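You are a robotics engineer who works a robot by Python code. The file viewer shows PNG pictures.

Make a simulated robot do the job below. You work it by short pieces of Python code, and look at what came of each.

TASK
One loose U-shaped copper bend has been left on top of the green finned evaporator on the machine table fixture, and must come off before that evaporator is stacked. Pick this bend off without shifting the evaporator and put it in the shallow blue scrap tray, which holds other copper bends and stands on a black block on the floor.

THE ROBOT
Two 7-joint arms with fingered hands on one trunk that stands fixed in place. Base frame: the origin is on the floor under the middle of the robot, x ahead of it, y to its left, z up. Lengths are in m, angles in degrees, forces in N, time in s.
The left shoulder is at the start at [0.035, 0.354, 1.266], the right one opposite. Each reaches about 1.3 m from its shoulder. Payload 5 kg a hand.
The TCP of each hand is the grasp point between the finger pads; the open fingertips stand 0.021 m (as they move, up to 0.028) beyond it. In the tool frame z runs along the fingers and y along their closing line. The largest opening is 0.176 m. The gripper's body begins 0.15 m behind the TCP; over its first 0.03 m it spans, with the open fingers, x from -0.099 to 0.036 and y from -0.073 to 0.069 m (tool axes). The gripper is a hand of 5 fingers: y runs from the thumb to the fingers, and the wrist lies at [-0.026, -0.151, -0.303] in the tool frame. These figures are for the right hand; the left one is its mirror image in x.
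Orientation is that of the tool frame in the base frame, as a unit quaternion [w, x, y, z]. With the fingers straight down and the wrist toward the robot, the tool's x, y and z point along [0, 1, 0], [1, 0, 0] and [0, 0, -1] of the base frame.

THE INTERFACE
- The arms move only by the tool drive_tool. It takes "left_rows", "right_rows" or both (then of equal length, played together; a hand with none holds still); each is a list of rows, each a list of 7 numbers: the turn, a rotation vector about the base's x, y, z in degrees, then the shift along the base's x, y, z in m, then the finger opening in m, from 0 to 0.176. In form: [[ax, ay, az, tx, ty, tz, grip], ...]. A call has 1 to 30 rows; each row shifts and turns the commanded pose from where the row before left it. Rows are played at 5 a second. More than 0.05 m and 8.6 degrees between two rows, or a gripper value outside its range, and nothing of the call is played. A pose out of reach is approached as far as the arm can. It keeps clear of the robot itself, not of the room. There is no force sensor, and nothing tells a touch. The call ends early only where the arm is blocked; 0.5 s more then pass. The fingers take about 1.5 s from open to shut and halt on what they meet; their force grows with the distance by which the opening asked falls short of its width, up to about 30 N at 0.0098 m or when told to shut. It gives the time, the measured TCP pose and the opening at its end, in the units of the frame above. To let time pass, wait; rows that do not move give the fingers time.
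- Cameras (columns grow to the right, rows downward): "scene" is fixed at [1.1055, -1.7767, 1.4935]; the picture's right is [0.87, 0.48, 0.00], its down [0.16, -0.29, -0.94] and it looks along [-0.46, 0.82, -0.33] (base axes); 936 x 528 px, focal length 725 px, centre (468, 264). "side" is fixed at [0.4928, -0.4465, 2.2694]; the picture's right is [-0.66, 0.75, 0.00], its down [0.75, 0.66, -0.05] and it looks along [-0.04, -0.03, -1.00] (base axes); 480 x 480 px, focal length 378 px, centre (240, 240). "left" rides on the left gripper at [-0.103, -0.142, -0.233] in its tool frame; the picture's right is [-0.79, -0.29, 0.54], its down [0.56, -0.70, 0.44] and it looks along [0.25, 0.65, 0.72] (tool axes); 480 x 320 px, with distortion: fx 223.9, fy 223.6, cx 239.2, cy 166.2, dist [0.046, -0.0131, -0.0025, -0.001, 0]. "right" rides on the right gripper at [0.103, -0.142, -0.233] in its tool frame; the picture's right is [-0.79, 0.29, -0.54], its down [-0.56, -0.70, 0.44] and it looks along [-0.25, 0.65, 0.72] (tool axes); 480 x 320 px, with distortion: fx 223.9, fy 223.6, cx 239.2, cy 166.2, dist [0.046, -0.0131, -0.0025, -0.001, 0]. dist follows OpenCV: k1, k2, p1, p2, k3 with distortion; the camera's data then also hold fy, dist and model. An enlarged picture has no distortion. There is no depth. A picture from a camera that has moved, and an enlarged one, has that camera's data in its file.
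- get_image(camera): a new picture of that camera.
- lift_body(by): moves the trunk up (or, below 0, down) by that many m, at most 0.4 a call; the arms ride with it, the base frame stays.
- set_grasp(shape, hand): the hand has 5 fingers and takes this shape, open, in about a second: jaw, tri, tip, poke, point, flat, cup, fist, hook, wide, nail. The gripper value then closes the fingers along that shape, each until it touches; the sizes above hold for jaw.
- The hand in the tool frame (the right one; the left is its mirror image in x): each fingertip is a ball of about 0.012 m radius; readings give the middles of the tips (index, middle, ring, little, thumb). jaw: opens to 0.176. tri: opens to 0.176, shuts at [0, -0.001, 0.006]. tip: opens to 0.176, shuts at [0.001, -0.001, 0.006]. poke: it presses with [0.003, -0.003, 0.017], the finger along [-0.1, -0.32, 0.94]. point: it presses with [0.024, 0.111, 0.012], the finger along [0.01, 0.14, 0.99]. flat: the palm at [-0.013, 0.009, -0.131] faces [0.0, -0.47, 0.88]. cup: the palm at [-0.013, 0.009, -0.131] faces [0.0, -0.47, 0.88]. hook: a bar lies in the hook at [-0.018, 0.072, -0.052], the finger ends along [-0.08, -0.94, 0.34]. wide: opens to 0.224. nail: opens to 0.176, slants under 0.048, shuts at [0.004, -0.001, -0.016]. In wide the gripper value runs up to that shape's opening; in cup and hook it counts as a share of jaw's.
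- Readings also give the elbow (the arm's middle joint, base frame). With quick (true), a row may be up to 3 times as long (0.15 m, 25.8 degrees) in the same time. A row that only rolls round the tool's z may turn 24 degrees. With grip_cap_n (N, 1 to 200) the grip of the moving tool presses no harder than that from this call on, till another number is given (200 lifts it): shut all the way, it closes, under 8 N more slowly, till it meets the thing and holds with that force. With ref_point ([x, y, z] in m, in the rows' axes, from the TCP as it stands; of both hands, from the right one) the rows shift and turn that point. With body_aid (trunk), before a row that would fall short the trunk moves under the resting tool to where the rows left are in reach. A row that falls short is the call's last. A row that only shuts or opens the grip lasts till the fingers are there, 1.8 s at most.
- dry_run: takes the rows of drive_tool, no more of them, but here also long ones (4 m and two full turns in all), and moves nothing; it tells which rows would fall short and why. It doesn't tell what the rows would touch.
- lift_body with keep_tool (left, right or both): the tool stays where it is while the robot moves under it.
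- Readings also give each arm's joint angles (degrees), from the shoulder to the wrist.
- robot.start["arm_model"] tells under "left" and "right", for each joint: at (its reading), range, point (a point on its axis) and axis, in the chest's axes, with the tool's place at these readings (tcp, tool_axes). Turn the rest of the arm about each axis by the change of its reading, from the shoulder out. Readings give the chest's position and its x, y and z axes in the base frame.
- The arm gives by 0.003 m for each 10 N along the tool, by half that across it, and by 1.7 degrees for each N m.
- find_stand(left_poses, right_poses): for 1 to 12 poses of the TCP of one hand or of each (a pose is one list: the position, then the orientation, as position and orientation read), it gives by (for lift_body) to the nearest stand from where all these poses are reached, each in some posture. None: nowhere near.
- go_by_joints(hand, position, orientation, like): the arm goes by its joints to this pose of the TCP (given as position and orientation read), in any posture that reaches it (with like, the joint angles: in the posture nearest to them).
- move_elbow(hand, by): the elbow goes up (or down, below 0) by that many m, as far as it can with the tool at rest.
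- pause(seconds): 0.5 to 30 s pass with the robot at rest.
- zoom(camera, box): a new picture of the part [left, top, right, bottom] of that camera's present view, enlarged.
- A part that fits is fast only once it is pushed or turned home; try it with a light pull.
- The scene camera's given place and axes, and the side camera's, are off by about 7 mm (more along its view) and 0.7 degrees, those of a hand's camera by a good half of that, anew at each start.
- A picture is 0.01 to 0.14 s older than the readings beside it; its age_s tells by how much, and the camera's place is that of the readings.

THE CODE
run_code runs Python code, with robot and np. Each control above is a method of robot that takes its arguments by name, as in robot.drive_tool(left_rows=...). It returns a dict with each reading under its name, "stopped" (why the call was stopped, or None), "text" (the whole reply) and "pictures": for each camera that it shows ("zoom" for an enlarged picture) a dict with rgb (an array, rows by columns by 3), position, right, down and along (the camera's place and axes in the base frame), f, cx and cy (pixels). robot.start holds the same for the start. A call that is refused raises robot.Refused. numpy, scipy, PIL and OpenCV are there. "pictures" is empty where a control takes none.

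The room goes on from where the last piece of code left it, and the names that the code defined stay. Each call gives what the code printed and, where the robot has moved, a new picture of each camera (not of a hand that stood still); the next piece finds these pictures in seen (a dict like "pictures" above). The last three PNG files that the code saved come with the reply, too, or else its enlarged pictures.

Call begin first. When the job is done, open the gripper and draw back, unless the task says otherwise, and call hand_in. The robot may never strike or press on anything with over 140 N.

Request:
begin()

```text
The code runs in /workdir/runs/start0.
clock: 0.0
left_position: [0.6635, -0.0187, 1.1928]
left_orientation: [-0.001, 0.707, 0.707, 0.001]
left_width: 0.1757
left_shape: jaw
left_fingertips: [[-0.0104, 0.1004, 0.0061], [0.019, 0.1005, 0.0074], [0.0478, 0.1014, -0.0005], [0.0751, 0.0979, -0.0319], [0.0006, -0.1004, 0.0047]]
left_joint angles: [95.8, 11.7, -63.4, 108.8, 59.9, -115.5, 81.8]
left_elbow: [0.5277, 0.4233, 1.3045]
right_position: [0.6264, -0.5695, 1.2693]
right_orientation: [0.0, 0.707, 0.707, 0.0]
right_width: 0.1755
right_shape: jaw
right_fingertips: [[0.0111, 0.1005, 0.0057], [-0.0194, 0.1001, 0.0072], [-0.0479, 0.1009, 0.0005], [-0.0747, 0.0982, -0.0321], [-0.0002, -0.101, 0.004]]
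right_joint angles: [7.8, 113.9, 19.7, 115.4, 102.1, -67.6, 33.8]
right_elbow: [0.0535, -0.8043, 1.4803]
trunk travel left (down, up): [-0.425, 0.376]
chest position: [0.0334, -0.0008, 1.2673]
chest axes: [[0.9974, -0.0003, -0.0722], [0.0003, 1.0, 0.0001], [0.0722, -0.0001, 0.9974]]
at 0 s; pictures: scene, right, left, side
```

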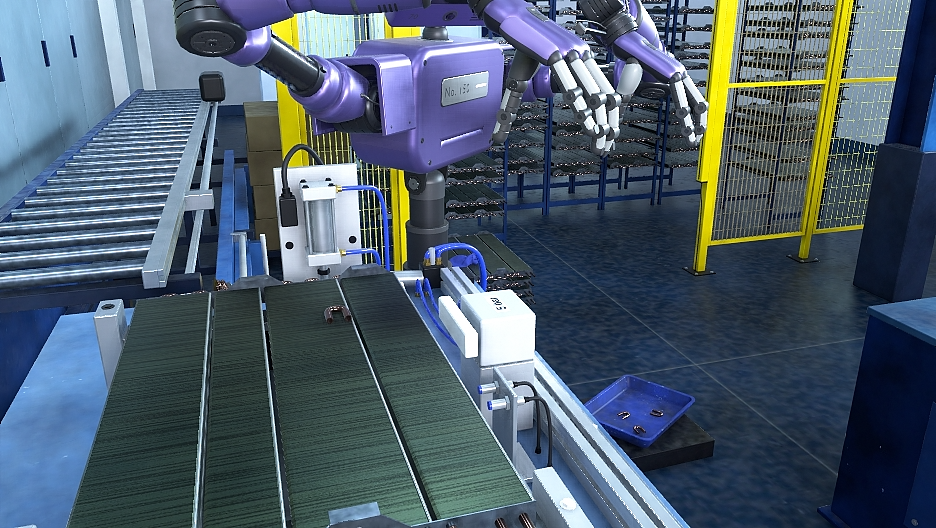

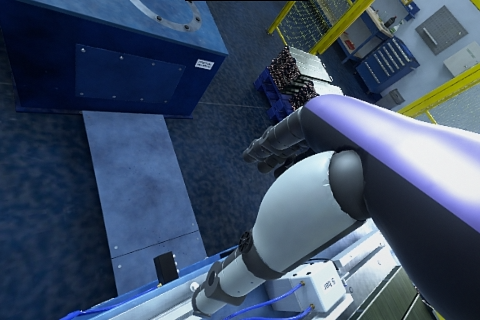

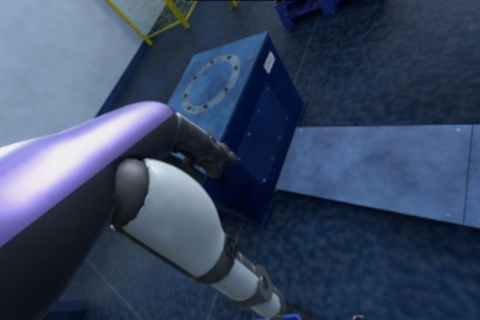

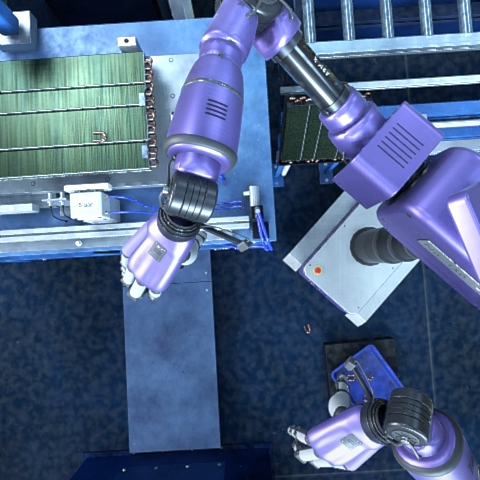

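```python
import numpy as np, cv2
from PIL import Image
print(robot.start.keys())
for k,v in robot.start['pictures'].items():
    print(k,{a:b for a,b in v.items() if a!='rgb'})
print(robot.start['arm_model'])
Z={}
def zm(name,cam,box):
    r=robot.zoom(camera=cam,box=box); p=r['pictures']['zoom']; Z[name]=p
    Image.fromarray(p['rgb']).save(name+'.png'); print(name,p['rgb'].shape,{a:b for a,b in p.items() if a!='rgb'}); return p
zm('a','scene',[300,285,380,345]); zm('b','side',[70,107,130,167]); zm('c','scene',[560,350,740,490])
```

```text
dict_keys(['stopped', 'text', 'clock', 'left_position', 'left_orientation', 'left_width', 'left_shape', 'left_fingertips', 'left_joint angles', 'left_elbow', 'right_position', 'right_orientation', 'right_width', 'right_shape', 'right_fingertips', 'right_joint angles', 'right_elbow', 'trunk travel left (down, up)', 'chest position', 'chest axes', 'pictures', 'arm_model'])
scene {'position': array([ 1.1055, -1.7767,  1.4935]), 'right': array([0.8747, 0.4847, 0.    ]), 'down': array([ 0.1622, -0.2928, -0.9423]), 'along': array([-0.4567,  0.8242, -0.3347]), 'f': 725.3, 'cx': 468.0, 'cy': 264.0, 'age_s': 0.042}
right {'position': array([ 0.4841, -0.4668,  1.5041]), 'right': array([ 0.2881, -0.7893,  0.5422]), 'down': array([-0.7016, -0.5593, -0.4415]), 'along': array([ 0.6518, -0.2532, -0.7149]), 'f': 223.9, 'cx': 239.2, 'cy': 166.2, 'fy': 223.6, 'dist': array([ 0.046 , -0.0131, -0.0025, -0.001 ,  0.    ]), 'model': 'radial', 'age_s': 0.045}
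left {'position': array([ 0.5205, -0.1214,  1.4254]), 'right': array([-0.2869, -0.7908, -0.5407]), 'down': array([-0.7028,  0.5573, -0.4422]), 'along': array([ 0.651 ,  0.2532, -0.7157]), 'f': 223.9, 'cx': 239.2, 'cy': 166.2, 'fy': 223.6, 'dist': array([ 0.046 , -0.0131, -0.0025, -0.001 ,  0.    ]), 'model': 'radial', 'age_s': 0.03}
side {'position': array([ 0.4928, -0.4465,  2.2694]), 'right': array([-0.6644,  0.7474,  0.    ]), 'down': array([ 0.7464,  0.6635, -0.0518]), 'along': array([-0.0387, -0.0344, -0.9987]), 'f': 378.0, 'cx': 240.0, 'cy': 240.0, 'age_s': 0.02}
{'left': {'at': [95.77, 11.68, -63.37, 108.76, 59.87, -115.46, 81.81], 'range': [[-66.0, 170.0], [-23.0, 147.0], [-147.0, 147.0], [2.0, 144.0], [-164.0, 164.0], [-115.0, 115.0], [-172.0, 172.0]], 'point': [[0.0018, 0.2685, -0.0005], [0.0018, 0.3543, -0.0005], [0.1475, 0.3846, 0.0164], [0.4922, 0.4232, 0.0728], [0.4993, 0.288, 0.142], [0.4394, 0.0079, 0.2689], [0.4762, 0.0079, 0.228]], 'axis': [[0.0, -1.0, 0.0001], [-0.1148, 0.0001, 0.9934], [-0.9728, -0.2025, -0.1124], [0.1928, -0.439, -0.8776], [0.1913, 0.894, -0.4051], [-0.7356, -0.1427, -0.6622], [-0.669, -0.0009, 0.7433]], 'slides': [False, False, False, False, False, False, False], 'tcp': [0.6159, -0.0181, -0.0195], 'tool_axes': [[-0.0008, 1.0, 0.0005], [0.9962, 0.0007, 0.0869], [0.0869, 0.0005, -0.9962]]}, 'right': {'at': [7.77, 113.94, 19.67, 115.38, 102.11, -67.59, 33.78], 'range': [[-66.0, 170.0], [-23.0, 147.0], [-147.0, 147.0], [2.0, 144.0], [-164.0, 164.0], [-115.0, 115.0], [-172.0, 172.0]], 'point': [[0.0018, -0.2683, -0.0004], [0.0018, -0.354, -0.0004], [-0.0073, -0.4909, 0.0597], [0.0041, -0.8052, 0.2163], [0.1378, -0.7574, 0.2705], [0.3965, -0.596, 0.3426], [0.4333, -0.596, 0.3017]], 'axis': [[0.0, -1.0, 0.0001], [-0.9888, 0.0, -0.1493], [-0.0606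, -0.9139, 0.4013], [-0.4614, 0.3822, 0.8007], [0.8257, 0.5152, 0.2299], [0.4142, -0.8303, 0.373], [0.6688, -0.0003, -0.7434]], 'slides': [False, False, False, False, False, False, False], 'tcp': [0.5729, -0.57, 0.0541], 'tool_axes': [[-0.0009, 1.0, -0.0013], [0.9962, 0.001, 0.0867], [0.0867, -0.0012, -0.9962]]}}
a (528, 936, 3) {'position': array([ 1.1055, -1.7767,  1.4935]), 'right': array([0.8747, 0.4847, 0.    ]), 'down': array([ 0.1622, -0.2928, -0.9423]), 'along': array([-0.4567,  0.8242, -0.3347]), 'f': 6382.9, 'cx': 1594.4, 'cy': -184.8, 'age_s': 0.042}
b (480, 480, 3) {'position': array([ 0.4928, -0.4465,  2.2694]), 'right': array([-0.6644,  0.7474,  0.    ]), 'down': array([ 0.7464,  0.6635, -0.0518]), 'along': array([-0.0387, -0.0344, -0.9987]), 'f': 3024.2, 'cx': 1360.0, 'cy': 1064.0, 'age_s': 0.02}
c (528, 936, 3) {'position': array([ 1.1055, -1.7767,  1.4935]), 'right': array([0.8747, 0.4847, 0.    ]), 'down': array([ 0.1622, -0.2928, -0.9423]), 'along': array([-0.4567,  0.8242, -0.3347]), 'f': 2735.5, 'cx': -218.4, 'cy': -324.3, 'age_s': 0.042}
at 0 s; pictures: a.png, b.png, c.png
```

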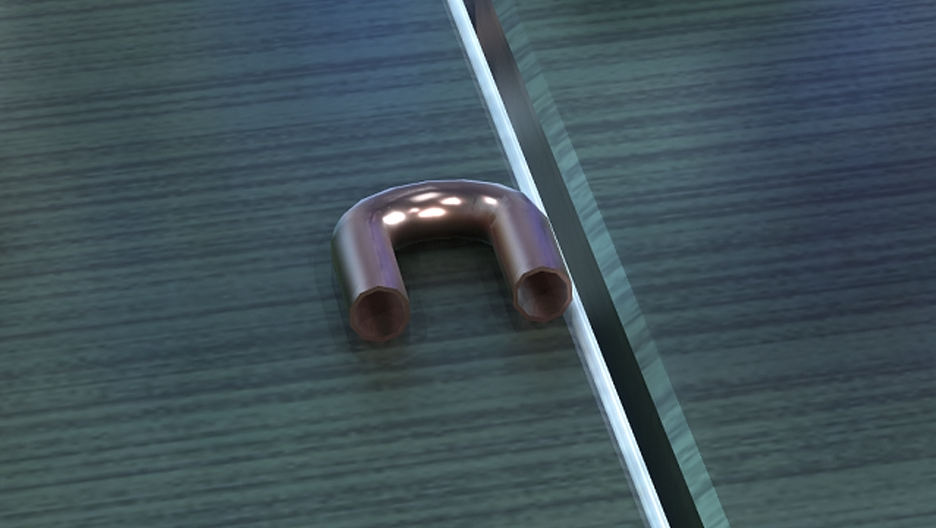

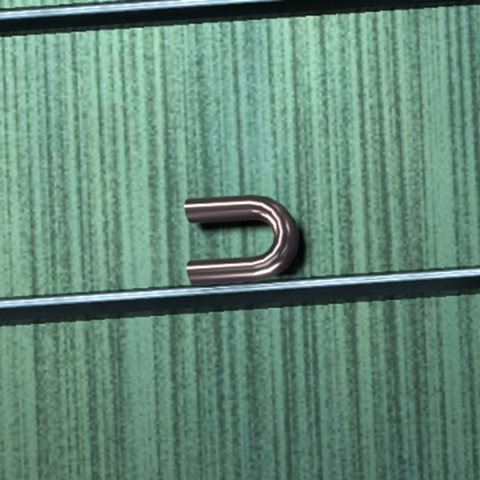

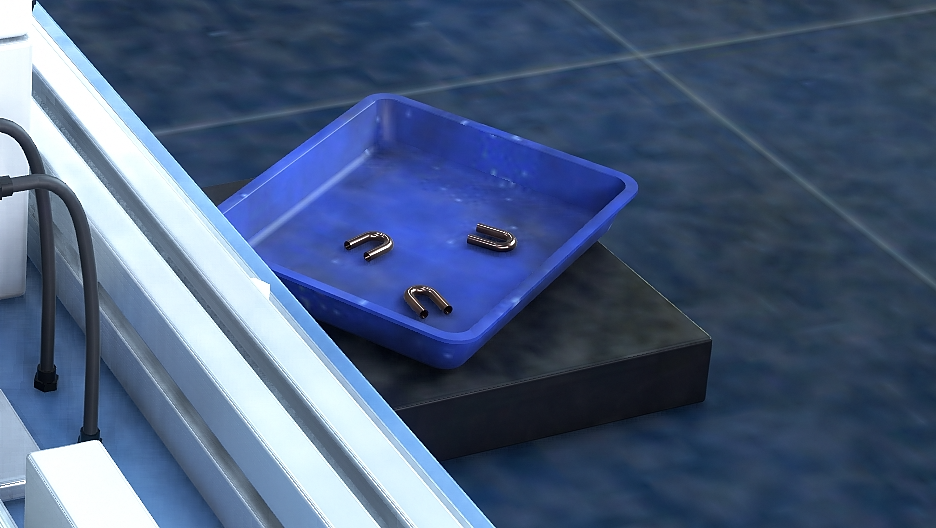

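```python
def ray(p,u,v):
    if 'dist' in p and p.get('dist') is not None and np.any(p['dist']):
        K=np.array([[p['f'],0,p['cx']],[0,p['fy'],p['cy']],[0,0,1.]])
        x,y=cv2.undistortPoints(np.array([[[u,v]]],float),K,np.array(p['dist']))[0,0]
    else:
        x=(u-p['cx'])/p['f']; y=(v-p['cy'])/p.get('fy',p['f'])
    d=p['along']+x*p['right']+y*p['down']; return np.array(p['position']),d/np.linalg.norm(d)
def tri(*obs):
    A=np.zeros((3,3));b=np.zeros(3);rs=[ray(*o) for o in obs]
    for o,d in rs:
        M=np.eye(3)-np.outer(d,d);A+=M;b+=M@o
    X=np.linalg.solve(A,b)
    return X,[np.linalg.norm(np.cross(X-o,d)) for o,d in rs]
def onz(p,u,v,z):
    o,d=ray(p,u,v); return o+d*(z-o[2])/d[2]
def proj(p,X):
    d=np.array(X)-p['position']; c=np.array([d@p['right'],d@p['down'],d@p['along']])
    if 'dist' in p and p.get('dist') is not None:
        K=np.array([[p['f'],0,p['cx']],[0,p['fy'],p['cy']],[0,0,1.]])
        return cv2.projectPoints(c[None],np.zeros(3),np.zeros(3),K,np.array(p['dist']))[0][0,0]
    return np.array([p['cx']+p['f']*c[0]/c[2],p['cy']+p['f']*c[1]/c[2]])
np.set_printoptions(precision=4,suppress=True)
print(tri((Z['a'],380,314),(Z['b'],186,210)))
print(tri((Z['a'],543,294),(Z['b'],188,272)))
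print(tri((Z['a'],435,208),(Z['b'],287,237)))
zm('d','side',[290,310,430,450])
zm('e','side',[0,30,280,310])
zm('f','scene',[200,200,620,440])
```

```text
(array([ 0.4994, -1.066 ,  1.0844]), [np.float64(0.004520205786365425), np.float64(0.004520205786365394)])
(array([ 0.5172, -1.048 ,  1.0848]), [np.float64(0.0044308331202251765), np.float64(0.0044308331202251305)])
(array([ 0.4805, -1.0285,  1.0845]), [np.float64(0.004714096013350185), np.float64(0.004714096013350352)])
d (480, 480, 3) {'position': array([ 0.4928, -0.4465,  2.2694]), 'right': array([-0.6644,  0.7474,  0.    ]), 'down': array([ 0.7464,  0.6635, -0.0518]), 'along': array([-0.0387, -0.0344, -0.9987]), 'f': 1296.1, 'cx': -171.4, 'cy': -240.0, 'age_s': 0.02}
e (480, 480, 3) {'position': array([ 0.4928, -0.4465,  2.2694]), 'right': array([-0.6644,  0.7474,  0.    ]), 'down': array([ 0.7464,  0.6635, -0.0518]), 'along': array([-0.0387, -0.0344, -0.9987]), 'f': 648.0, 'cx': 411.4, 'cy': 360.0, 'age_s': 0.02}
f (528, 936, 3) {'position': array([ 1.1055, -1.7767,  1.4935]), 'right': array([0.8747, 0.4847, 0.    ]), 'down': array([ 0.1622, -0.2928, -0.9423]), 'along': array([-0.4567,  0.8242, -0.3347]), 'f': 1595.7, 'cx': 595.6, 'cy': 140.8, 'age_s': 0.042}
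at 0 s; pictures: d.png, e.png, f.png
```

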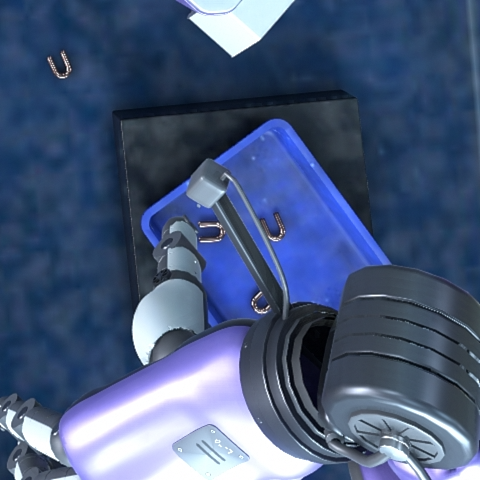

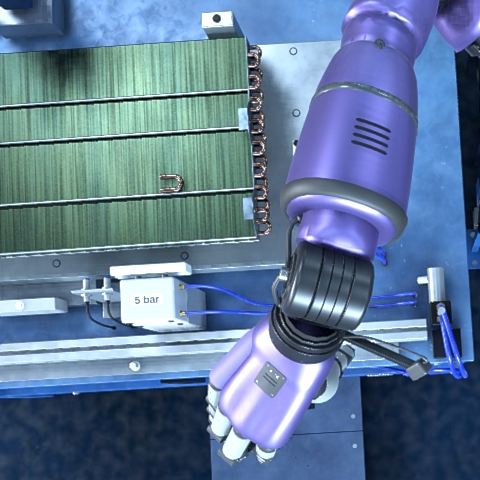

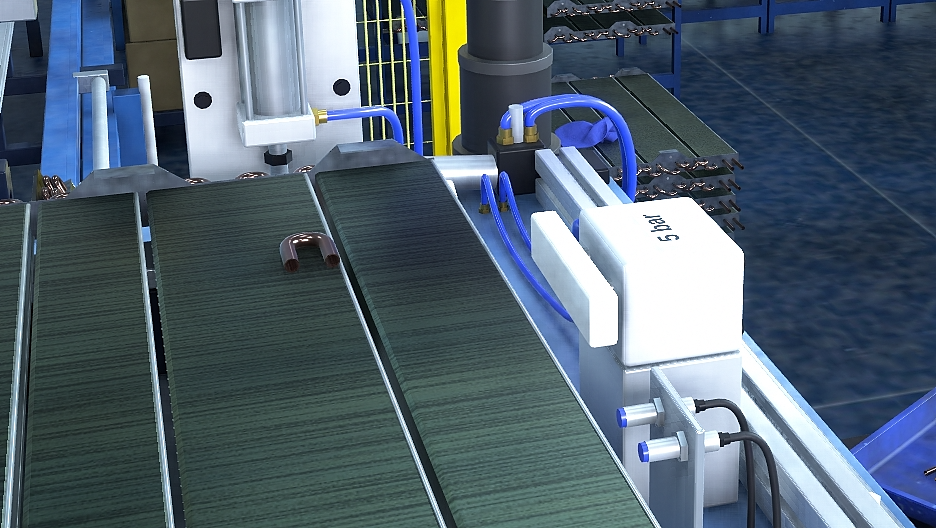

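```python
import itertools
cs=[(368,245),(492,238),(428,300)]; ds=[(211,233),(274,227),(260,301)]
for c in cs:
    for d in ds:
        print(c,d,tri((Z['c'],*c),(Z['d'],*d)))
print('corners')
for c in [(378,96),(636,183),(455,343),(200,225)]:
    for d in [(278,121),(143,219)]:
        print(c,d,tri((Z['c'],*c),(Z['d'],*d)))
for c in [(378,96),(636,183),(455,343)]:
    print(c,[onz(Z['c'],*c,z) for z in (0.1,0.15,0.2)])
print(tri((Z['c'],711,341),(Z['d'],113,112)))
```

```text
(368, 245) (211, 233) (array([0.5405, 0.4276, 0.1577]), [np.float64(0.03309754768265115), np.float64(0.03309754768265137)])
(368, 245) (274, 227) (array([0.4868, 0.5432, 0.0776]), [np.float64(0.010958227310968714), np.float64(0.010958227310968776)])
(368, 245) (260, 301) (array([0.5394, 0.5675, 0.0913]), [np.float64(0.0704290198064238), np.float64(0.07042901980642383)])
(492, 238) (211, 233) (array([0.5922, 0.4476, 0.165 ]), [np.float64(0.022755619045049), np.float64(0.022755619045048678)])
(492, 238) (274, 227) (array([0.5424, 0.5574, 0.093 ]), [np.float64(0.04792343459977221), np.float64(0.047923434599771914)])
(492, 238) (260, 301) (array([0.5928, 0.5996, 0.087 ]), [np.float64(0.011318120159093765), np.float64(0.01131812015909397)])
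(428, 300) (211, 233) (array([0.5654, 0.4714, 0.0796]), [np.float64(0.009034155637583764), np.float64(0.009034155637583708)])
(428, 300) (274, 227) (array([ 0.5115,  0.5912, -0.0049]), [np.float64(0.015385881306361822), np.float64(0.015385881306361723)])
(428, 300) (260, 301) (array([0.5651, 0.6246, 0.0002]), [np.float64(0.04646822455943762), np.float64(0.04646822455943778)])
corners
(378, 96) (278, 121) (array([0.4451, 0.3667, 0.3159]), [np.float64(0.07393621408066192), np.float64(0.07393621408066213)])
(378, 96) (143, 219) (array([0.5846, 0.2391, 0.4119]), [np.float64(0.027935086033860718), np.float64(0.027935086033860544)])
(636, 183) (278, 121) (array([0.5557, 0.3917, 0.2754]), [np.float64(0.1861220146918175), np.float64(0.1861220146918176)])
(636, 183) (143, 219) (array([0.6863, 0.307 , 0.3205]), [np.float64(0.07232430476109163), np.float64(0.07232430476109154)])
(455, 343) (278, 121) (array([ 0.4633,  0.5033, -0.0056]), [np.float64(0.1118371992243791), np.float64(0.11183719922437887)])
(455, 343) (143, 219) (array([0.6207, 0.3588, 0.1148]), [np.float64(0.00929818633145333), np.float64(0.009298186331453333)])
(200, 225) (278, 121) (array([0.356 , 0.4157, 0.1281]), [np.float64(0.008239683914307048), np.float64(0.008239683914307207)])
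(200, 225) (143, 219) (array([0.5208, 0.2395, 0.2896]), [np.float64(0.11006990907502108), np.float64(0.11006990907502126)])
(378, 96) [array([0.4049, 0.795 , 0.1   ]), array([0.43  , 0.7027, 0.15  ]), array([0.4552, 0.6105, 0.2   ])]
(636, 183) [array([0.6859, 0.7433, 0.1   ]), array([0.7009, 0.6529, 0.15  ]), array([0.716 , 0.5625, 0.2   ])]
(455, 343) [array([0.6074, 0.3759, 0.1   ]), array([0.6253, 0.2986, 0.15  ]), array([0.6431, 0.2214, 0.2   ])]
(array([0.6862, 0.2022, 0.2495]), [np.float64(0.15959456264004027), np.float64(0.15959456264004032)])
at 0 s; pictures: none, as the robot has not moved
```

```python
from scipy.spatial.transform import Rotation as R
def q2R(q): return R.from_quat([q[1],q[2],q[3],q[0]])
def R2q(r):
    q=r.as_quat(); return [float(q[3]),float(q[0]),float(q[1]),float(q[2])]
R0=R.from_matrix(np.array([[0,1,0],[1,0,0],[0,0,-1.]]).T)
def ori(yaw,tilt=0,roll=0):
    # tilt>0: fingers swing away from the wrist side (toward +y tool)
    return R.from_euler('z',yaw,degrees=True)*R.from_euler('y',-tilt,degrees=True)*R.from_euler('x',roll,degrees=True)*R0
for yaw in (-135,-90,-48,0,42):
    r=robot.find_stand(right_poses=[[0.5,-1.047,1.085]+R2q(ori(yaw))])
    print(yaw,r['text'])
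for P in ([0.52,0.56,0.11],[0.5,0.47,0.11],[0.5,0.47,0.2]):
  for yaw in (30,60,90):
    for t in (0,25,45):
        r=robot.find_stand(right_poses=[P+R2q(ori(yaw,t))])
        print(P,yaw,t,r['text'])
r=robot.find_stand(left_poses=[[0.52,0.56,0.10]+R2q(ori(0))]);print(r)
```

```text
-135 by: 0.0
-90 by: 0.0
-48 by: 0.0
0 by: 0.0
42 by: 0.0
[0.52, 0.56, 0.11] 30 0 by: None
[0.52, 0.56, 0.11] 30 25 by: None
[0.52, 0.56, 0.11] 30 45 by: None
[0.52, 0.56, 0.11] 60 0 by: None
[0.52, 0.56, 0.11] 60 25 by: None
[0.52, 0.56, 0.11] 60 45 by: None
[0.52, 0.56, 0.11] 90 0 by: None
[0.52, 0.56, 0.11] 90 25 by: None
[0.52, 0.56, 0.11] 90 45 by: None
[0.5, 0.47, 0.11] 30 0 by: None
[0.5, 0.47, 0.11] 30 25 by: None
[0.5, 0.47, 0.11] 30 45 by: None
[0.5, 0.47, 0.11] 60 0 by: None
[0.5, 0.47, 0.11] 60 25 by: None
[0.5, 0.47, 0.11] 60 45 by: None
[0.5, 0.47, 0.11] 90 0 by: None
[0.5, 0.47, 0.11] 90 25 by: -0.4
[0.5, 0.47, 0.11] 90 45 by: -0.4
[0.5, 0.47, 0.2] 30 0 by: None
[0.5, 0.47, 0.2] 30 25 by: None
[0.5, 0.47, 0.2] 30 45 by: None
[0.5, 0.47, 0.2] 60 0 by: -0.4
[0.5, 0.47, 0.2] 60 25 by: -0.4
[0.5, 0.47, 0.2] 60 45 by: None
[0.5, 0.47, 0.2] 90 0 by: None
[0.5, 0.47, 0.2] 90 25 by: -0.4
[0.5, 0.47, 0.2] 90 45 by: -0.4
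{'stopped': None, 'text': 'by: -0.2', 'by': -0.2, 'pictures': {}}
at 0 s; pictures: scene, side
```

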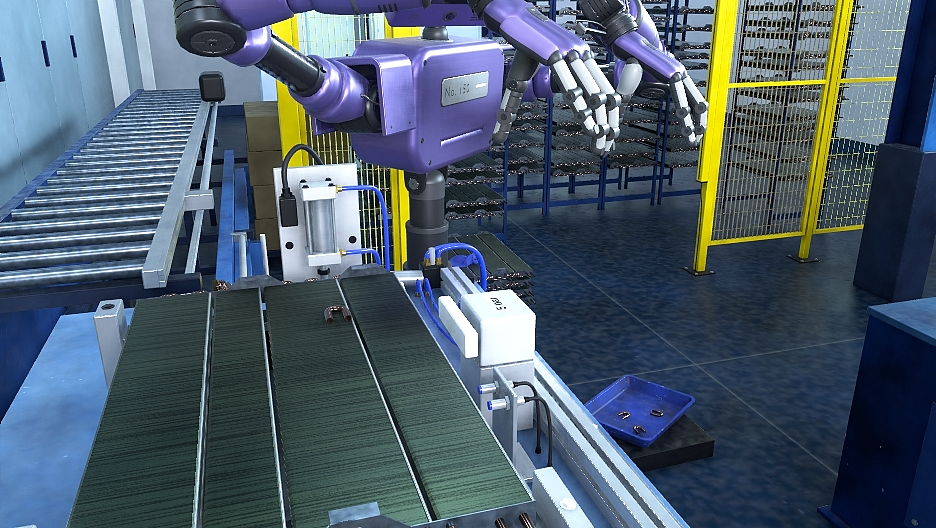

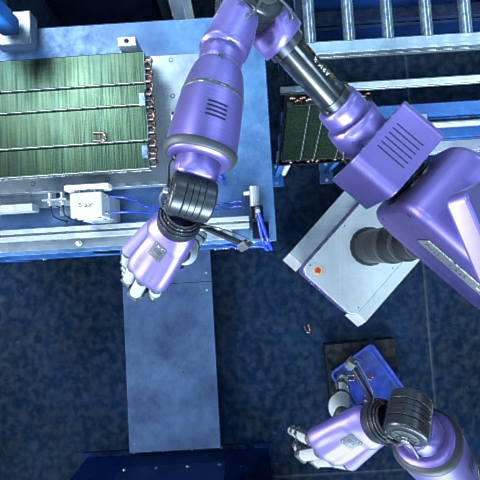

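```python
S={}
def upd(r):
    for k,v in r.items():
        if k not in('pictures','text'): S[k]=v
    return r
upd(robot.start)
r=upd(robot.set_grasp(shape='nail',hand='right')); print(r['text'])
def plan(hand,P,Rt,grip,step=0.03,astep=6.0,n=None):
    p=np.array(S[hand+'_position']); Rc=q2R(S[hand+'_orientation'])
    d=np.array(P)-p; rv=(Rt*Rc.inv()).as_rotvec(degrees=True)
    if n is None: n=int(max(1,np.ceil(np.linalg.norm(d)/step),np.ceil(np.linalg.norm(rv)/astep)))
    return [[*map(float,rv/n),*map(float,d/n),float(grip)] for _ in range(n)]
r=upd(robot.drive_tool(right_rows=[[0,0,0,0,0,0,0.045]])); print(r['text'])
for yaw in (45,-45):
    rows=plan('right',[0.5,-1.047,1.2],ori(yaw),0.045)
    print(robot.dry_run(right_rows=rows)['text'])
```

```text
clock: 0.9
left_position: [0.6624, -0.0184, 1.193]
left_orientation: [-0.001, 0.707, 0.707, 0.002]
left_width: 0.1757
left_shape: jaw
left_fingertips: [[-0.0104, 0.1004, 0.0061], [0.019, 0.1005, 0.0074], [0.0478, 0.1014, -0.0005], [0.0751, 0.0979, -0.0319], [0.0006, -0.1004, 0.0047]]
left_joint angles: [95.8, 11.7, -63.4, 108.7, 59.9, -115.4, 81.7]
left_elbow: [0.5277, 0.4233, 1.3045]
right_position: [0.6269, -0.5691, 1.2696]
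right_orientation: [0.001, 0.708, 0.706, -0.001]
right_width: 0.1685
right_shape: nail
right_fingertips: [[0.0, 0.1006, 0.0049], [-0.0165, -0.0067, -0.0753], [-0.0433, -0.0147, -0.0894], [-0.0639, -0.016, -0.0997], [-0.0002, -0.101, 0.004]]
right_joint angles: [7.6, 114.2, 19.7, 115.4, 102.1, -67.5, 34.0]
right_elbow: [0.0556, -0.8055, 1.4831]
trunk travel left (down, up): [-0.425, 0.376]
chest position: [0.0331, -0.0008, 1.2673]
chest axes: [[0.9974, -0.0003, -0.072], [0.0003, 1.0, 0.0001], [0.072, -0.0001, 0.9974]]
clock: 4.2
left_position: [0.6624, -0.0186, 1.193]
left_orientation: [-0.001, 0.707, 0.707, 0.001]
left_width: 0.1757
left_shape: jaw
left_fingertips: [[-0.0104, 0.1004, 0.0061], [0.019, 0.1005, 0.0074], [0.0478, 0.1014, -0.0005], [0.0751, 0.0979, -0.0319], [0.0006, -0.1004, 0.0047]]
left_joint angles: [95.7, 11.7, -63.3, 108.7, 59.9, -115.4, 81.7]
left_elbow: [0.5277, 0.4233, 1.3045]
right_position: [0.6246, -0.5697, 1.2699]
right_orientation: [0.0, 0.707, 0.708, 0.001]
right_width: 0.0469
right_shape: nail
right_fingertips: [[0.0028, 0.0354, -0.015], [-0.0158, -0.0068, -0.0833], [-0.0432, -0.0129, -0.0953], [-0.0638, -0.0143, -0.1078], [0.0016, -0.0371, -0.0154]]
right_joint angles: [8.0, 113.8, 19.6, 115.5, 102.1, -67.7, 33.8]
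right_elbow: [0.0516, -0.8039, 1.4785]
right joints allow a turn about the tool's z of: [130.0, -150.0]
trunk travel left (down, up): [-0.425, 0.376]
chest position: [0.033, -0.001, 1.2673]
chest axes: [[0.9974, -0.0002, -0.0719], [0.0002, 1.0, 0.0003], [0.0719, -0.0003, 0.9974]]
every row is in reach
right fingertips at the last pose, as now bent (base frame): [[0.523, -1.021, 1.216], [0.506, -1.063, 1.284], [0.521, -1.087, 1.297], [0.535, -1.102, 1.309], [0.473, -1.072, 1.217]]
every row is in reach
right fingertips at the last pose, as now bent (base frame): [[0.527, -1.07, 1.216], [0.485, -1.053, 1.284], [0.461, -1.069, 1.297], [0.446, -1.082, 1.309], [0.476, -1.02, 1.217]]
at 4 s; pictures: scene, right, side
```

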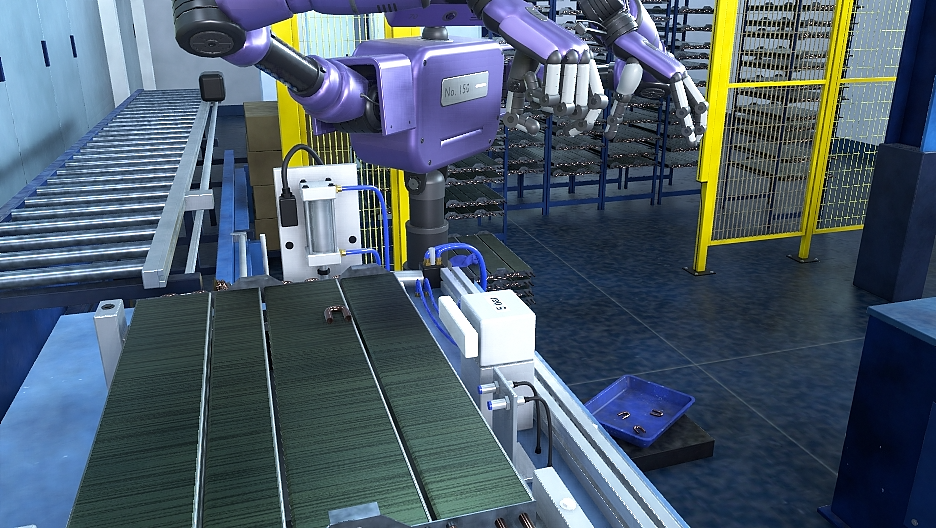

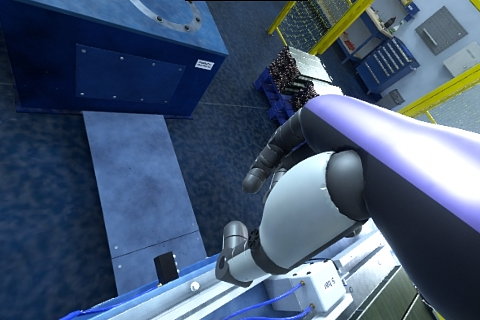

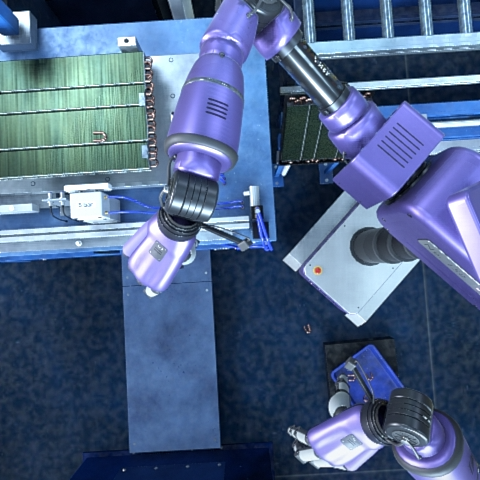

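```python
def show(h='right'):
    print('stopped',S.get('stopped'),'t',S['clock'],h,S[h+'_position'],'q',S[h+'_orientation'],'w',S[h+'_width'],'\n j',S[h+'_joint angles'],'elb',S[h+'_elbow'],'chest',S['chest position'],S['chest axes'][0],'\n tips',S[h+'_fingertips'][0],S[h+'_fingertips'][4])
def go(hand,P,Rt,grip,**k):
    kw={a:k.pop(a) for a in list(k) if a in('grip_cap_n','body_aid')}
    rows=plan(hand,P,Rt,grip,**k)
    for i in range(0,len(rows),30):
        r=upd(robot.drive_tool(**{hand+'_rows':rows[i:i+30]},**kw))
        if r['stopped']: print(r['text']); break
    show(hand); return r
r=go('right',[0.5,-1.047,1.27],ori(45),0.045)
```

```text
stopped None t 8.5 right [0.4979, -1.0474, 1.2721] q [-0.003, 0.38, 0.925, 0.003] w 0.0469 
 j [-18.7, 111.2, 24.6, 29.7, 138.7, -107.0, -83.6] elb [0.1377, -0.814, 1.4334] chest [0.0322, 0.0001, 1.2682] [0.9975, -0.0003, -0.0712] 
 tips [0.0028, 0.0354, -0.015] [0.0016, -0.0371, -0.0154]
at 8 s; pictures: scene, right, side
```

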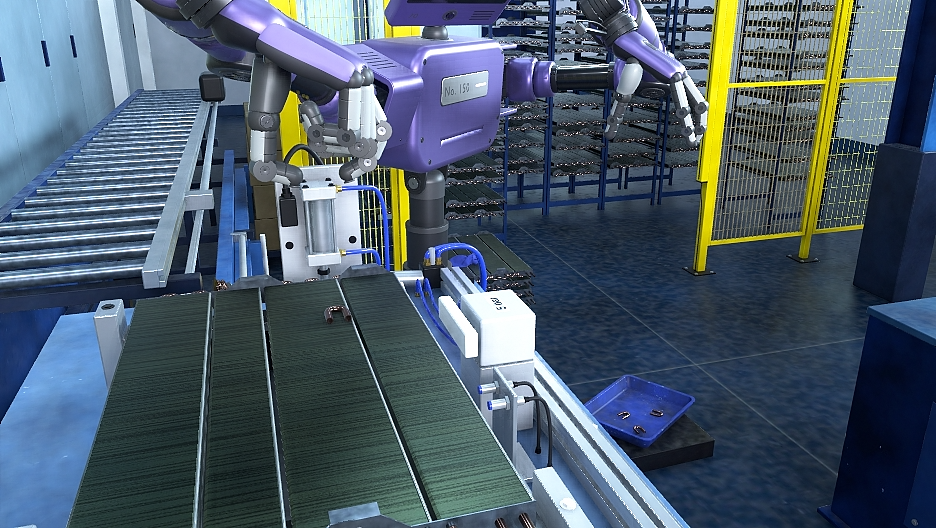

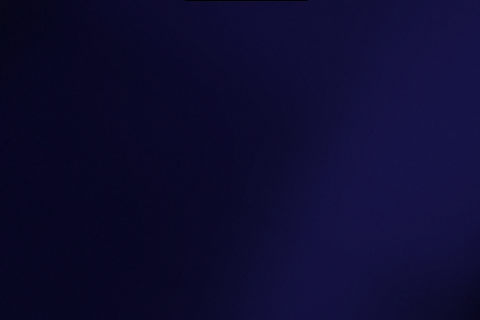

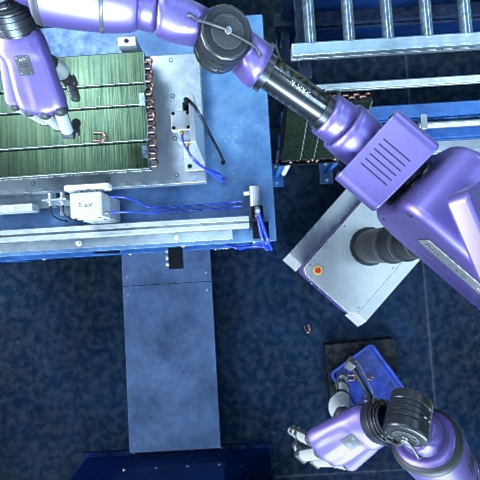

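```python
AM=robot.start['arm_model']
def fk(hand,j,chest=None):
    m=AM[hand]; pts=[np.array(p,float) for p in m['point']]; ax=[np.array(a,float)/np.linalg.norm(a) for a in m['axis']]
    Rm=np.eye(3); t=np.zeros(3); out=[];axs=[]
    for i in range(7):
        out.append(Rm@pts[i]+t); axs.append(Rm@ax[i])
        Ri=R.from_rotvec(ax[i]*np.radians(j[i]-m['at'][i])).as_matrix()
        t=Rm@(pts[i]-Ri@pts[i])+t; Rm=Rm@Ri
    tcp=Rm@np.array(m['tcp'])+t; T=Rm@np.array(m['tool_axes']).T
    if chest is None: chest=(np.array(S['chest position']),np.array(S['chest axes']).T)
    c,C=chest
    return np.array([C@p+c for p in out]),C@tcp+c,C@T,np.array([C@a for a in axs])
pts,tcp,T,axs=fk('right',S['right_joint angles']); print(pts,tcp,T,sep='\n')
cam=tcp+T@np.array([0.103,-0.142,-0.233]); print('cam',cam)
def segd(p,a,b):
    t=np.clip((p-a)@(b-a)/((b-a)@(b-a)),0,1); return np.linalg.norm(p-a-t*(b-a))
print(segd(cam,pts[3],pts[5]),segd(cam,pts[4],pts[5]))
zm('a','scene',[140,0,440,200]); zm('b','side',[0,0,200,200])
```

```text
[[ 0.0339 -0.2682  1.2676]
 [ 0.0339 -0.3539  1.2676]
 [ 0.0541 -0.4936  1.3178]
 [ 0.1376 -0.8138  1.4357]
 [ 0.198  -0.944   1.4856]
 [ 0.3882 -1.1745  1.5799]
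 [ 0.4121 -1.1507  1.5365]]
[ 0.48   -1.0469  1.2794]
[[-0.7104  0.7037  0.0142]
 [ 0.7039  0.7103  0.0071]
 [-0.005   0.015  -0.9999]]
cam [ 0.3036 -1.0769  1.5098]
0.029965299263976793 0.02820352212224106
a (528, 936, 3) {'position': array([ 1.1055, -1.7767,  1.4935]), 'right': array([0.8747, 0.4847, 0.    ]), 'down': array([ 0.1622, -0.2928, -0.9423]), 'along': array([-0.4567,  0.8242, -0.3347]), 'f': 1914.9, 'cx': 937.9, 'cy': 697.0, 'age_s': 0.023}
b (480, 480, 3) {'position': array([ 0.4928, -0.4465,  2.2694]), 'right': array([-0.6644,  0.7474,  0.    ]), 'down': array([ 0.7464,  0.6635, -0.0518]), 'along': array([-0.0387, -0.0344, -0.9987]), 'f': 907.2, 'cx': 576.0, 'cy': 576.0, 'age_s': 0.035}
at 8 s; pictures: a.png, b.png
```

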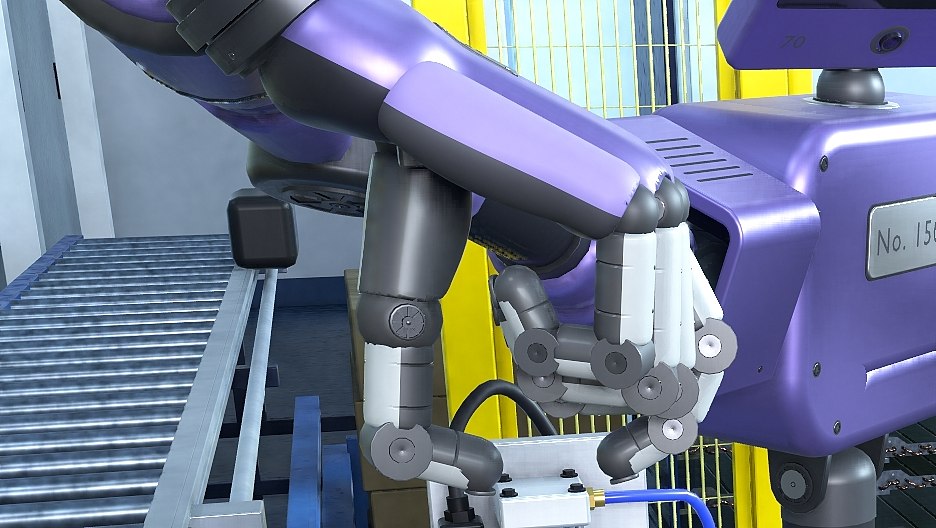

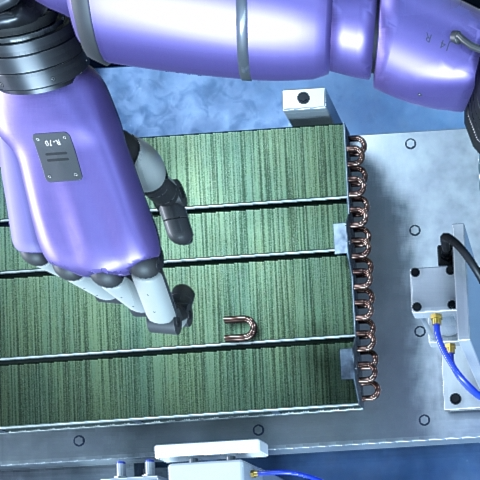

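```python
rows=[[0,0,-6,0,0,0,0.045]]*30
print(robot.dry_run(right_rows=rows)['text'])
rows=[[0,0,-90,0,0,0,0.045],[0,0,-90,0,0,0,0.045],[0,0,0,0,0,-0.2,0.045]]
print(robot.dry_run(right_rows=rows)['text'])
```

```text
every row is in reach
right fingertips at the last pose, as now bent (base frame): [[0.478, -1.075, 1.285], [0.495, -1.032, 1.353], [0.48, -1.008, 1.367], [0.466, -0.993, 1.379], [0.528, -1.023, 1.286]]
every row is in reach
right fingertips at the last pose, as now bent (base frame): [[0.478, -1.075, 1.085], [0.495, -1.032, 1.153], [0.48, -1.008, 1.167], [0.466, -0.993, 1.179], [0.528, -1.023, 1.086]]
at 8 s; pictures: scene, side
```

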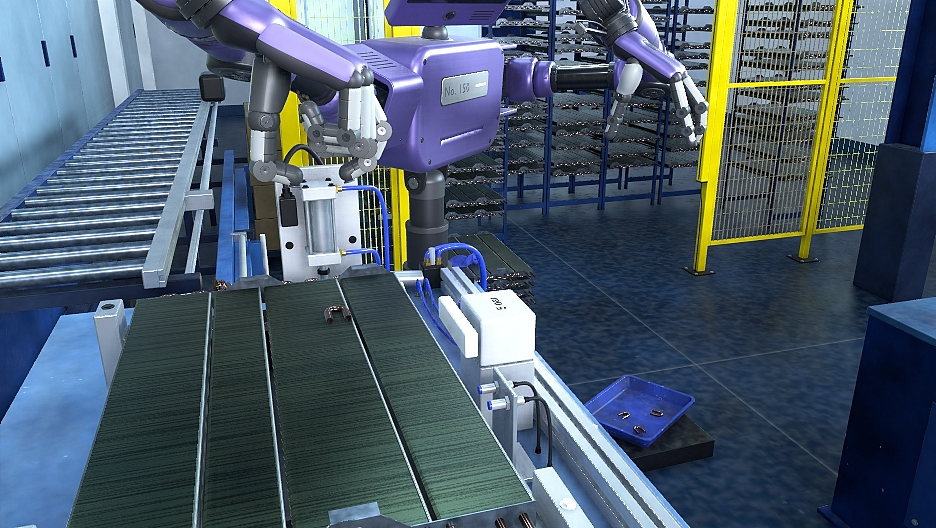

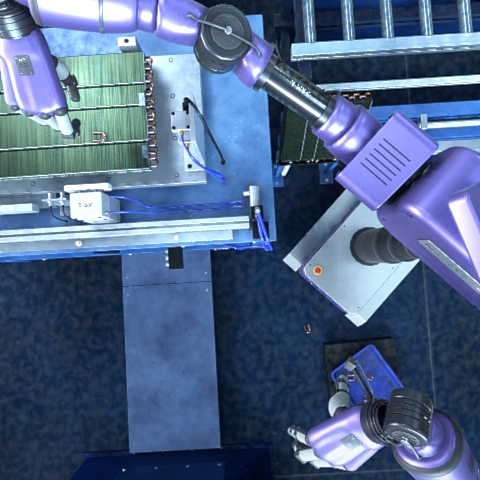

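```python
def tips(h='right'):
    Rr=q2R(S[h+'_orientation']); return np.array(S[h+'_position'])+Rr.apply(np.array(S[h+'_fingertips']))
t=tips()
for n in 'ab': print(n,proj(Z[n],t[0]),proj(Z[n],t[4]))
CAL=[(dict(Z['a']),dict(Z['b']),t.copy())]
r=go('right',[0.5,-1.047,1.24],ori(-45),0.045)
HP=[r['pictures'].get('right')]
print(r['pictures'].keys())
```

```text
a [648.8781 453.6543] [501.4287 462.8   ]
b [169.8014 295.5858] [165.9409 231.3078]
stopped None t 12.9 right [0.5021, -1.0479, 1.238] q [0.003, 0.925, 0.379, -0.008] w 0.0469 
 j [19.2, 77.2, 38.2, 88.8, 48.6, -108.0, 18.7] elb [0.0818, -0.8469, 1.1938] chest [0.0327, -0.0003, 1.2696] [0.9975, -0.0003, -0.071] 
 tips [0.0028, 0.0354, -0.015] [0.0016, -0.0371, -0.0154]
dict_keys([])
at 13 s; pictures: scene, right, side
```

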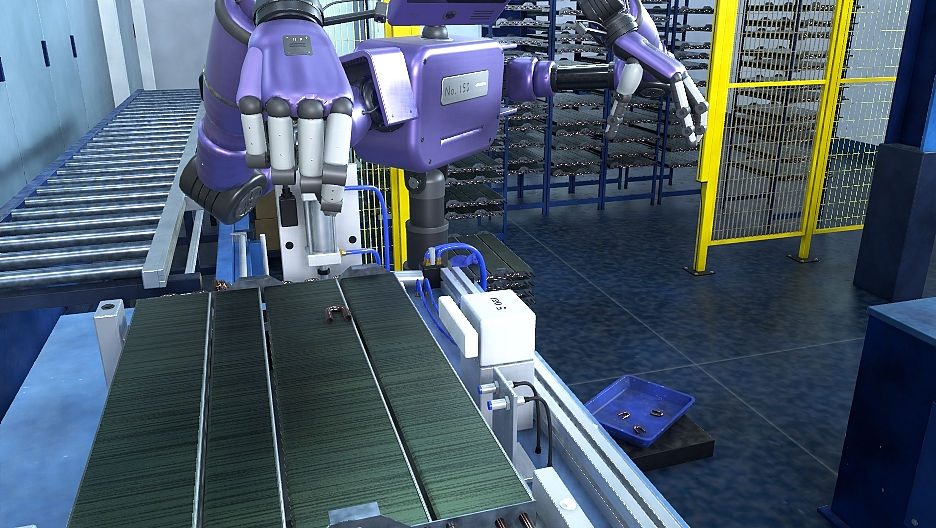

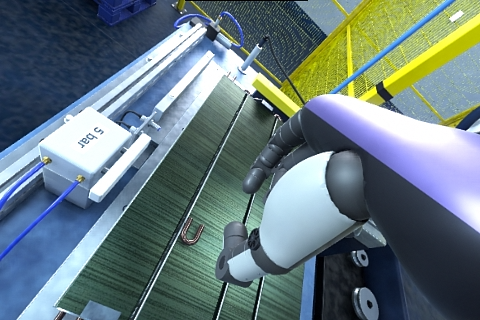

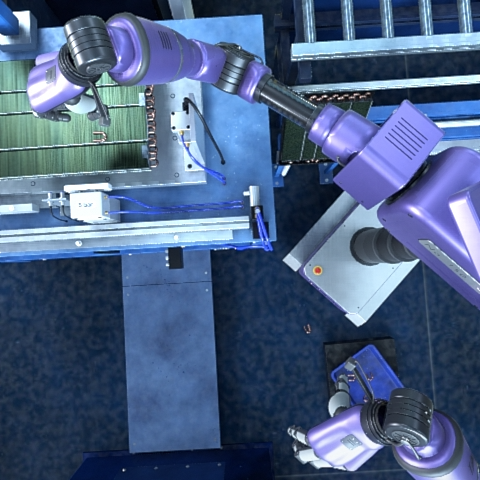

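```python
zm('h1','right',[150,165,270,275])
T1=tips(); S1=dict(S)
print('tips in h1',proj(Z['h1'],T1[0]),proj(Z['h1'],T1[4]))
sc=seen['scene']; sd=seen['side']
print('plate hose top',tri((sc,300,146),(sd,193,107)),'cyl top',tri((sc,320,187),(sd,180,120)))
r=upd(robot.move_elbow(hand='right',by=0.25)); show()
```

```text
h1 (320, 480, 3) {'position': array([ 0.4788, -0.8717,  1.4703]), 'right': array([-0.355 , -0.7533,  0.5537]), 'down': array([-0.8958,  0.1047, -0.4318]), 'along': array([ 0.2672, -0.6492, -0.7121]), 'f': 654.8, 'cx': 324.4, 'cy': 3.4, 'age_s': 0.024}
tips in h1 [350.582   64.8219] [304.0909 210.8967]
plate hose top (array([ 0.2595, -0.8244,  1.2635]), [np.float64(0.010958957593360965), np.float64(0.01095895759336093)]) cyl top (array([ 0.3051, -0.8436,  1.2034]), [np.float64(0.003604844576563083), np.float64(0.003604844576563118)])
stopped None t 18.2 right [0.5053, -1.0456, 1.2389] q [0.003, 0.925, 0.38, -0.003] w 0.0469 
 j [-45.7, 82.8, 89.1, 89.2, 62.5, -96.8, 26.3] elb [0.0132, -0.8551, 1.2559] chest [0.0321, -0.0001, 1.2748] [0.9977, -0.0002, -0.0685] 
 tips [0.0028, 0.0354, -0.015] [0.0016, -0.0371, -0.0154]
at 18 s; pictures: scene, left, side, h1.png
```

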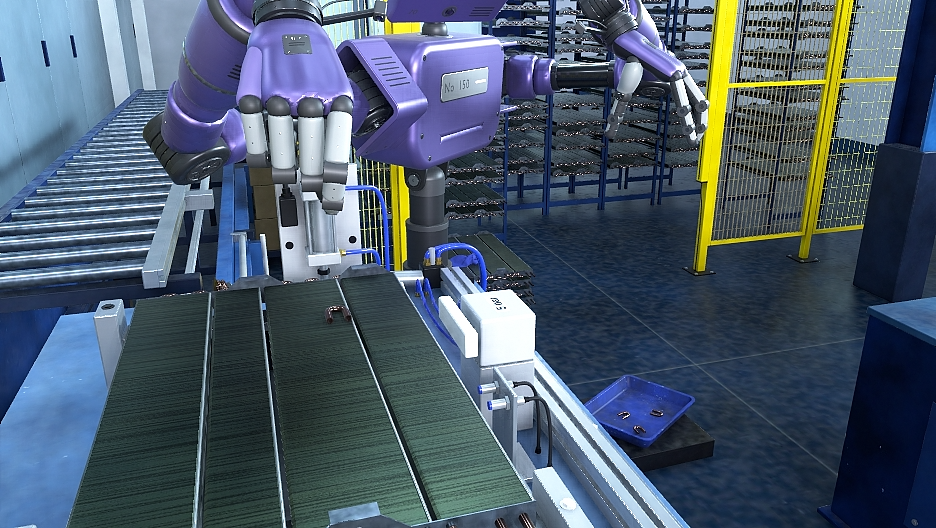

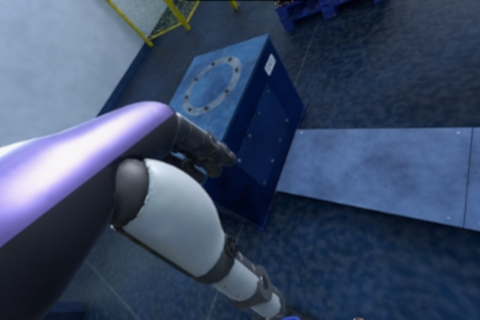

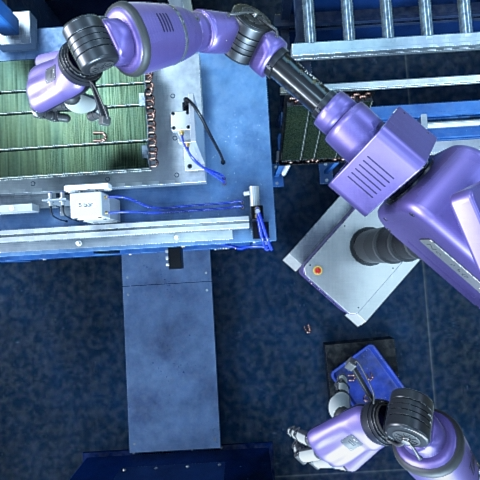

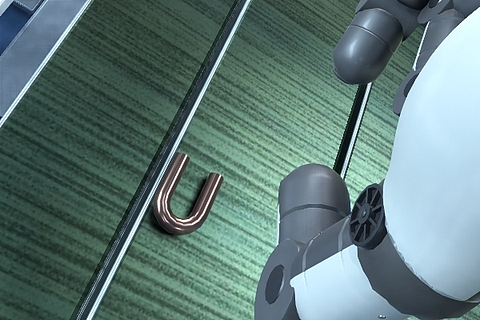

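```python
from scipy.optimize import least_squares
LEAN=R.from_euler('y',0.85,degrees=True).as_matrix()
def chest_now(dz=0):
    return LEAN@np.array(S['chest position'])+[0,0,dz],LEAN@np.array(S['chest axes']).T
pts,tcp,T,axs=fk('right',S['right_joint angles'],chest_now()); print(tcp,S['right_position'],pts[3],S['right_elbow'])
def ik(hand,P,Rt,j0,chest,ez=None,w=0.0):
    lim=np.array(AM[hand]['range'])
    def f(j):
        pts,tcp,T,_=fk(hand,j,chest)
        e=[*(tcp-P),*(0.3*R.from_matrix(Rt.as_matrix()@T.T).as_rotvec())]
        if ez is not None: e.append(0.02*(pts[3][2]-ez))
        e+=list(w*(j-j0))
        return e
    s=least_squares(f,np.clip(j0,lim[:,0]+1,lim[:,1]-1),bounds=(lim[:,0],lim[:,1]))
    return s.x,np.linalg.norm(s.fun[:6])
rng=np.random.default_rng(0)
obs=[np.array([0.26,-0.82,1.265]),np.array([0.305,-0.845,1.21]),np.array([0.33,-0.78,1.23]),np.array([0.27,-0.86,1.23])]
for dz in (0,0.2):
  for z in (1.24,1.065):
    for ez in (1.3,1.45,1.6):
        j,e=ik('right',np.array([0.5,-1.047,z]),ori(-135),np.array([20,100,20,80,20,-60,90.]),chest_now(dz),ez)
        pts,*_=fk('right',j,chest_now(dz))
        print(dz,z,ez,j.round(),round(e,4),pts[3],'clear',min(min(segd(o,pts[1],pts[3]),segd(o,pts[3],pts[5])) for o in obs).round(3))
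```

```text
[ 0.5051 -1.0463  1.2404] [0.5053, -1.0456, 1.2389] [ 0.0331 -0.854   1.2561] [0.0132, -0.8551, 1.2559]
0 1.24 1.3 [ -12.  115.   16.   71.   80. -115.  115.] 0.0001 [ 0.1465 -0.8017  1.477 ] clear 0.226
0 1.24 1.45 [ -12.  115.   16.   71.   80. -115.  115.] 0.0 [ 0.1465 -0.8016  1.4771] clear 0.227
0 1.24 1.6 [-12. 135. -15.  71. 109. -93. 113.] 0.0 [ 0.1805 -0.7113  1.6   ] clear 0.323
0 1.065 1.3 [ -30.   99.   35.   79.   67. -115.  122.] 0.0 [ 0.1332 -0.8435  1.3409] clear 0.094
0 1.065 1.45 [ -13.  113.    1.   79.   86. -100.  126.] 0.0 [ 0.1464 -0.813   1.45  ] clear 0.163
0 1.065 1.6 [-29. 147. -35.  79. 133. -64. 113.] 0.0 [ 0.2999 -0.6437  1.5985] clear 0.272
0.2 1.24 1.3 [ -40.   97.   46.   80.   64. -115.  122.] 0.0001 [ 0.1325 -0.8461  1.519 ] clear 0.264
0.2 1.24 1.45 [ -40.   97.   46.   80.   64. -115.  123.] 0.0 [ 0.1326 -0.8461  1.5191] clear 0.264
0.2 1.24 1.6 [ -16.  107.    9.   80.   78. -104.  126.] 0.0 [ 0.1385 -0.8307  1.6   ] clear 0.32
0.2 1.065 1.3 [  23.   74.  -13.   79.   42. -115.  120.] 0.0 [ 0.1351 -0.8315  1.3477] clear 0.095
0.2 1.065 1.45 [  76.   84.  -82.   79.   62. -104.  129.] 0.0 [ 0.1394 -0.8465  1.45  ] clear 0.168
0.2 1.065 1.6 [ 131.   80. -147.   79.   72.  -96.  133.] 0.0 [ 0.1562 -0.8423  1.5119] clear 0.208
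at 18 s; pictures: none, as the robot has not moved
```

```python
jt,e=ik('right',np.array([0.5,-1.047,1.28]),ori(-135),np.array([-12,120,5,71,90,-105,115.]),chest_now(),1.55); print(jt,e)
j0=np.array(S['right_joint angles'])
for s in np.linspace(0,1,11):
    pts,tcp,T,_=fk('right',j0+(jt-j0)*s,chest_now())
    print(round(s,1),tcp,pts[3],min(min(segd(o,pts[1],pts[3]),segd(o,pts[3],pts[5]),segd(o,pts[5],tcp)) for o in obs).round(3))
```

```text
[  -9.5686  125.8723    1.6081   67.4903   93.493  -107.3785  112.0994] 1.0365355297371413e-10
0.0 [ 0.5051 -1.0463  1.2404] [ 0.0331 -0.854   1.2561] 0.155
0.1 [ 0.5475 -1.0088  1.2184] [ 0.0648 -0.8545  1.2766] 0.134
0.2 [ 0.5785 -0.9773  1.201 ] [ 0.093  -0.8523  1.3004] 0.123
0.3 [ 0.5992 -0.9539  1.1881] [ 0.1173 -0.8476  1.327 ] 0.122
0.4 [ 0.6105 -0.9401  1.18  ] [ 0.1372 -0.8405  1.356 ] 0.131
0.5 [ 0.6132 -0.9366  1.1776] [ 0.1526 -0.8313  1.3867] 0.147
0.6 [ 0.6079 -0.9434  1.1815] [ 0.1633 -0.8202  1.4188] 0.171
0.7 [ 0.5945 -0.9597  1.193 ] [ 0.1691 -0.8071  1.4517] 0.198
0.8 [ 0.5726 -0.984   1.2129] [ 0.1699 -0.7924  1.4849] 0.229
0.9 [ 0.5414 -1.0141  1.2419] [ 0.1659 -0.7761  1.5178] 0.261
1.0 [ 0.5   -1.047  1.28 ] [ 0.157  -0.7581  1.55  ] 0.289
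at 18 s; pictures: none, as the robot has not moved
```

```python
r=go('right',[0.5,-1.047,1.34],ori(-45),0.045)
jt,e=ik('right',np.array([0.5,-1.047,1.32]),ori(-135),jt,chest_now(),1.58); print(jt,e)
j0=np.array(S['right_joint angles']); zs=[];cl=[]
for s in np.linspace(0,1,11):
    pts,tcp,T,_=fk('right',j0+(jt-j0)*s,chest_now()); zs.append(tcp[2]); cl.append(min(min(segd(o,pts[1],pts[3]),segd(o,pts[3],pts[5]),segd(o,pts[5],tcp)) for o in obs))
print(min(zs),min(cl))
if min(zs)>1.22 and min(cl)>0.12:
    r=upd(robot.go_by_joints(hand='right',position=[0.5,-1.047,1.32],orientation=R2q(ori(-135)),like=list(map(float,jt)))); show()
```

```text
stopped None t 20.0 right [0.495, -1.0498, 1.3403] q [-0.001, 0.923, 0.384, -0.002] w 0.0469 
 j [-38.1, 90.7, 91.7, 80.2, 60.7, -105.3, 20.6] elb [0.0613, -0.8519, 1.3055] chest [0.033, -0.0013, 1.2714] [0.9975, -0.0001, -0.0701] 
 tips [0.0028, 0.0354, -0.015] [0.0016, -0.0371, -0.0154]
[ -10.0384  131.3989   -2.703    63.5755   99.3684 -105.7709  108.1255] 7.622560518364278e-09
1.2596491610050904 0.15260638673740853
stopped None t 25.4 right [0.5003, -1.0462, 1.3208] q [-0.002, 0.924, -0.383, 0.001] w 0.0469 
 j [-10.2, 130.8, -1.7, 63.2, 98.6, -106.3, 108.0] elb [0.1445, -0.7332, 1.5776] chest [0.0328, -0.0013, 1.2715] [0.9976, 0.0001, -0.0699] 
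 tips [0.0028, 0.0354, -0.015] [0.0016, -0.0371, -0.0154]
at 25 s; pictures: scene, right, left, side
```

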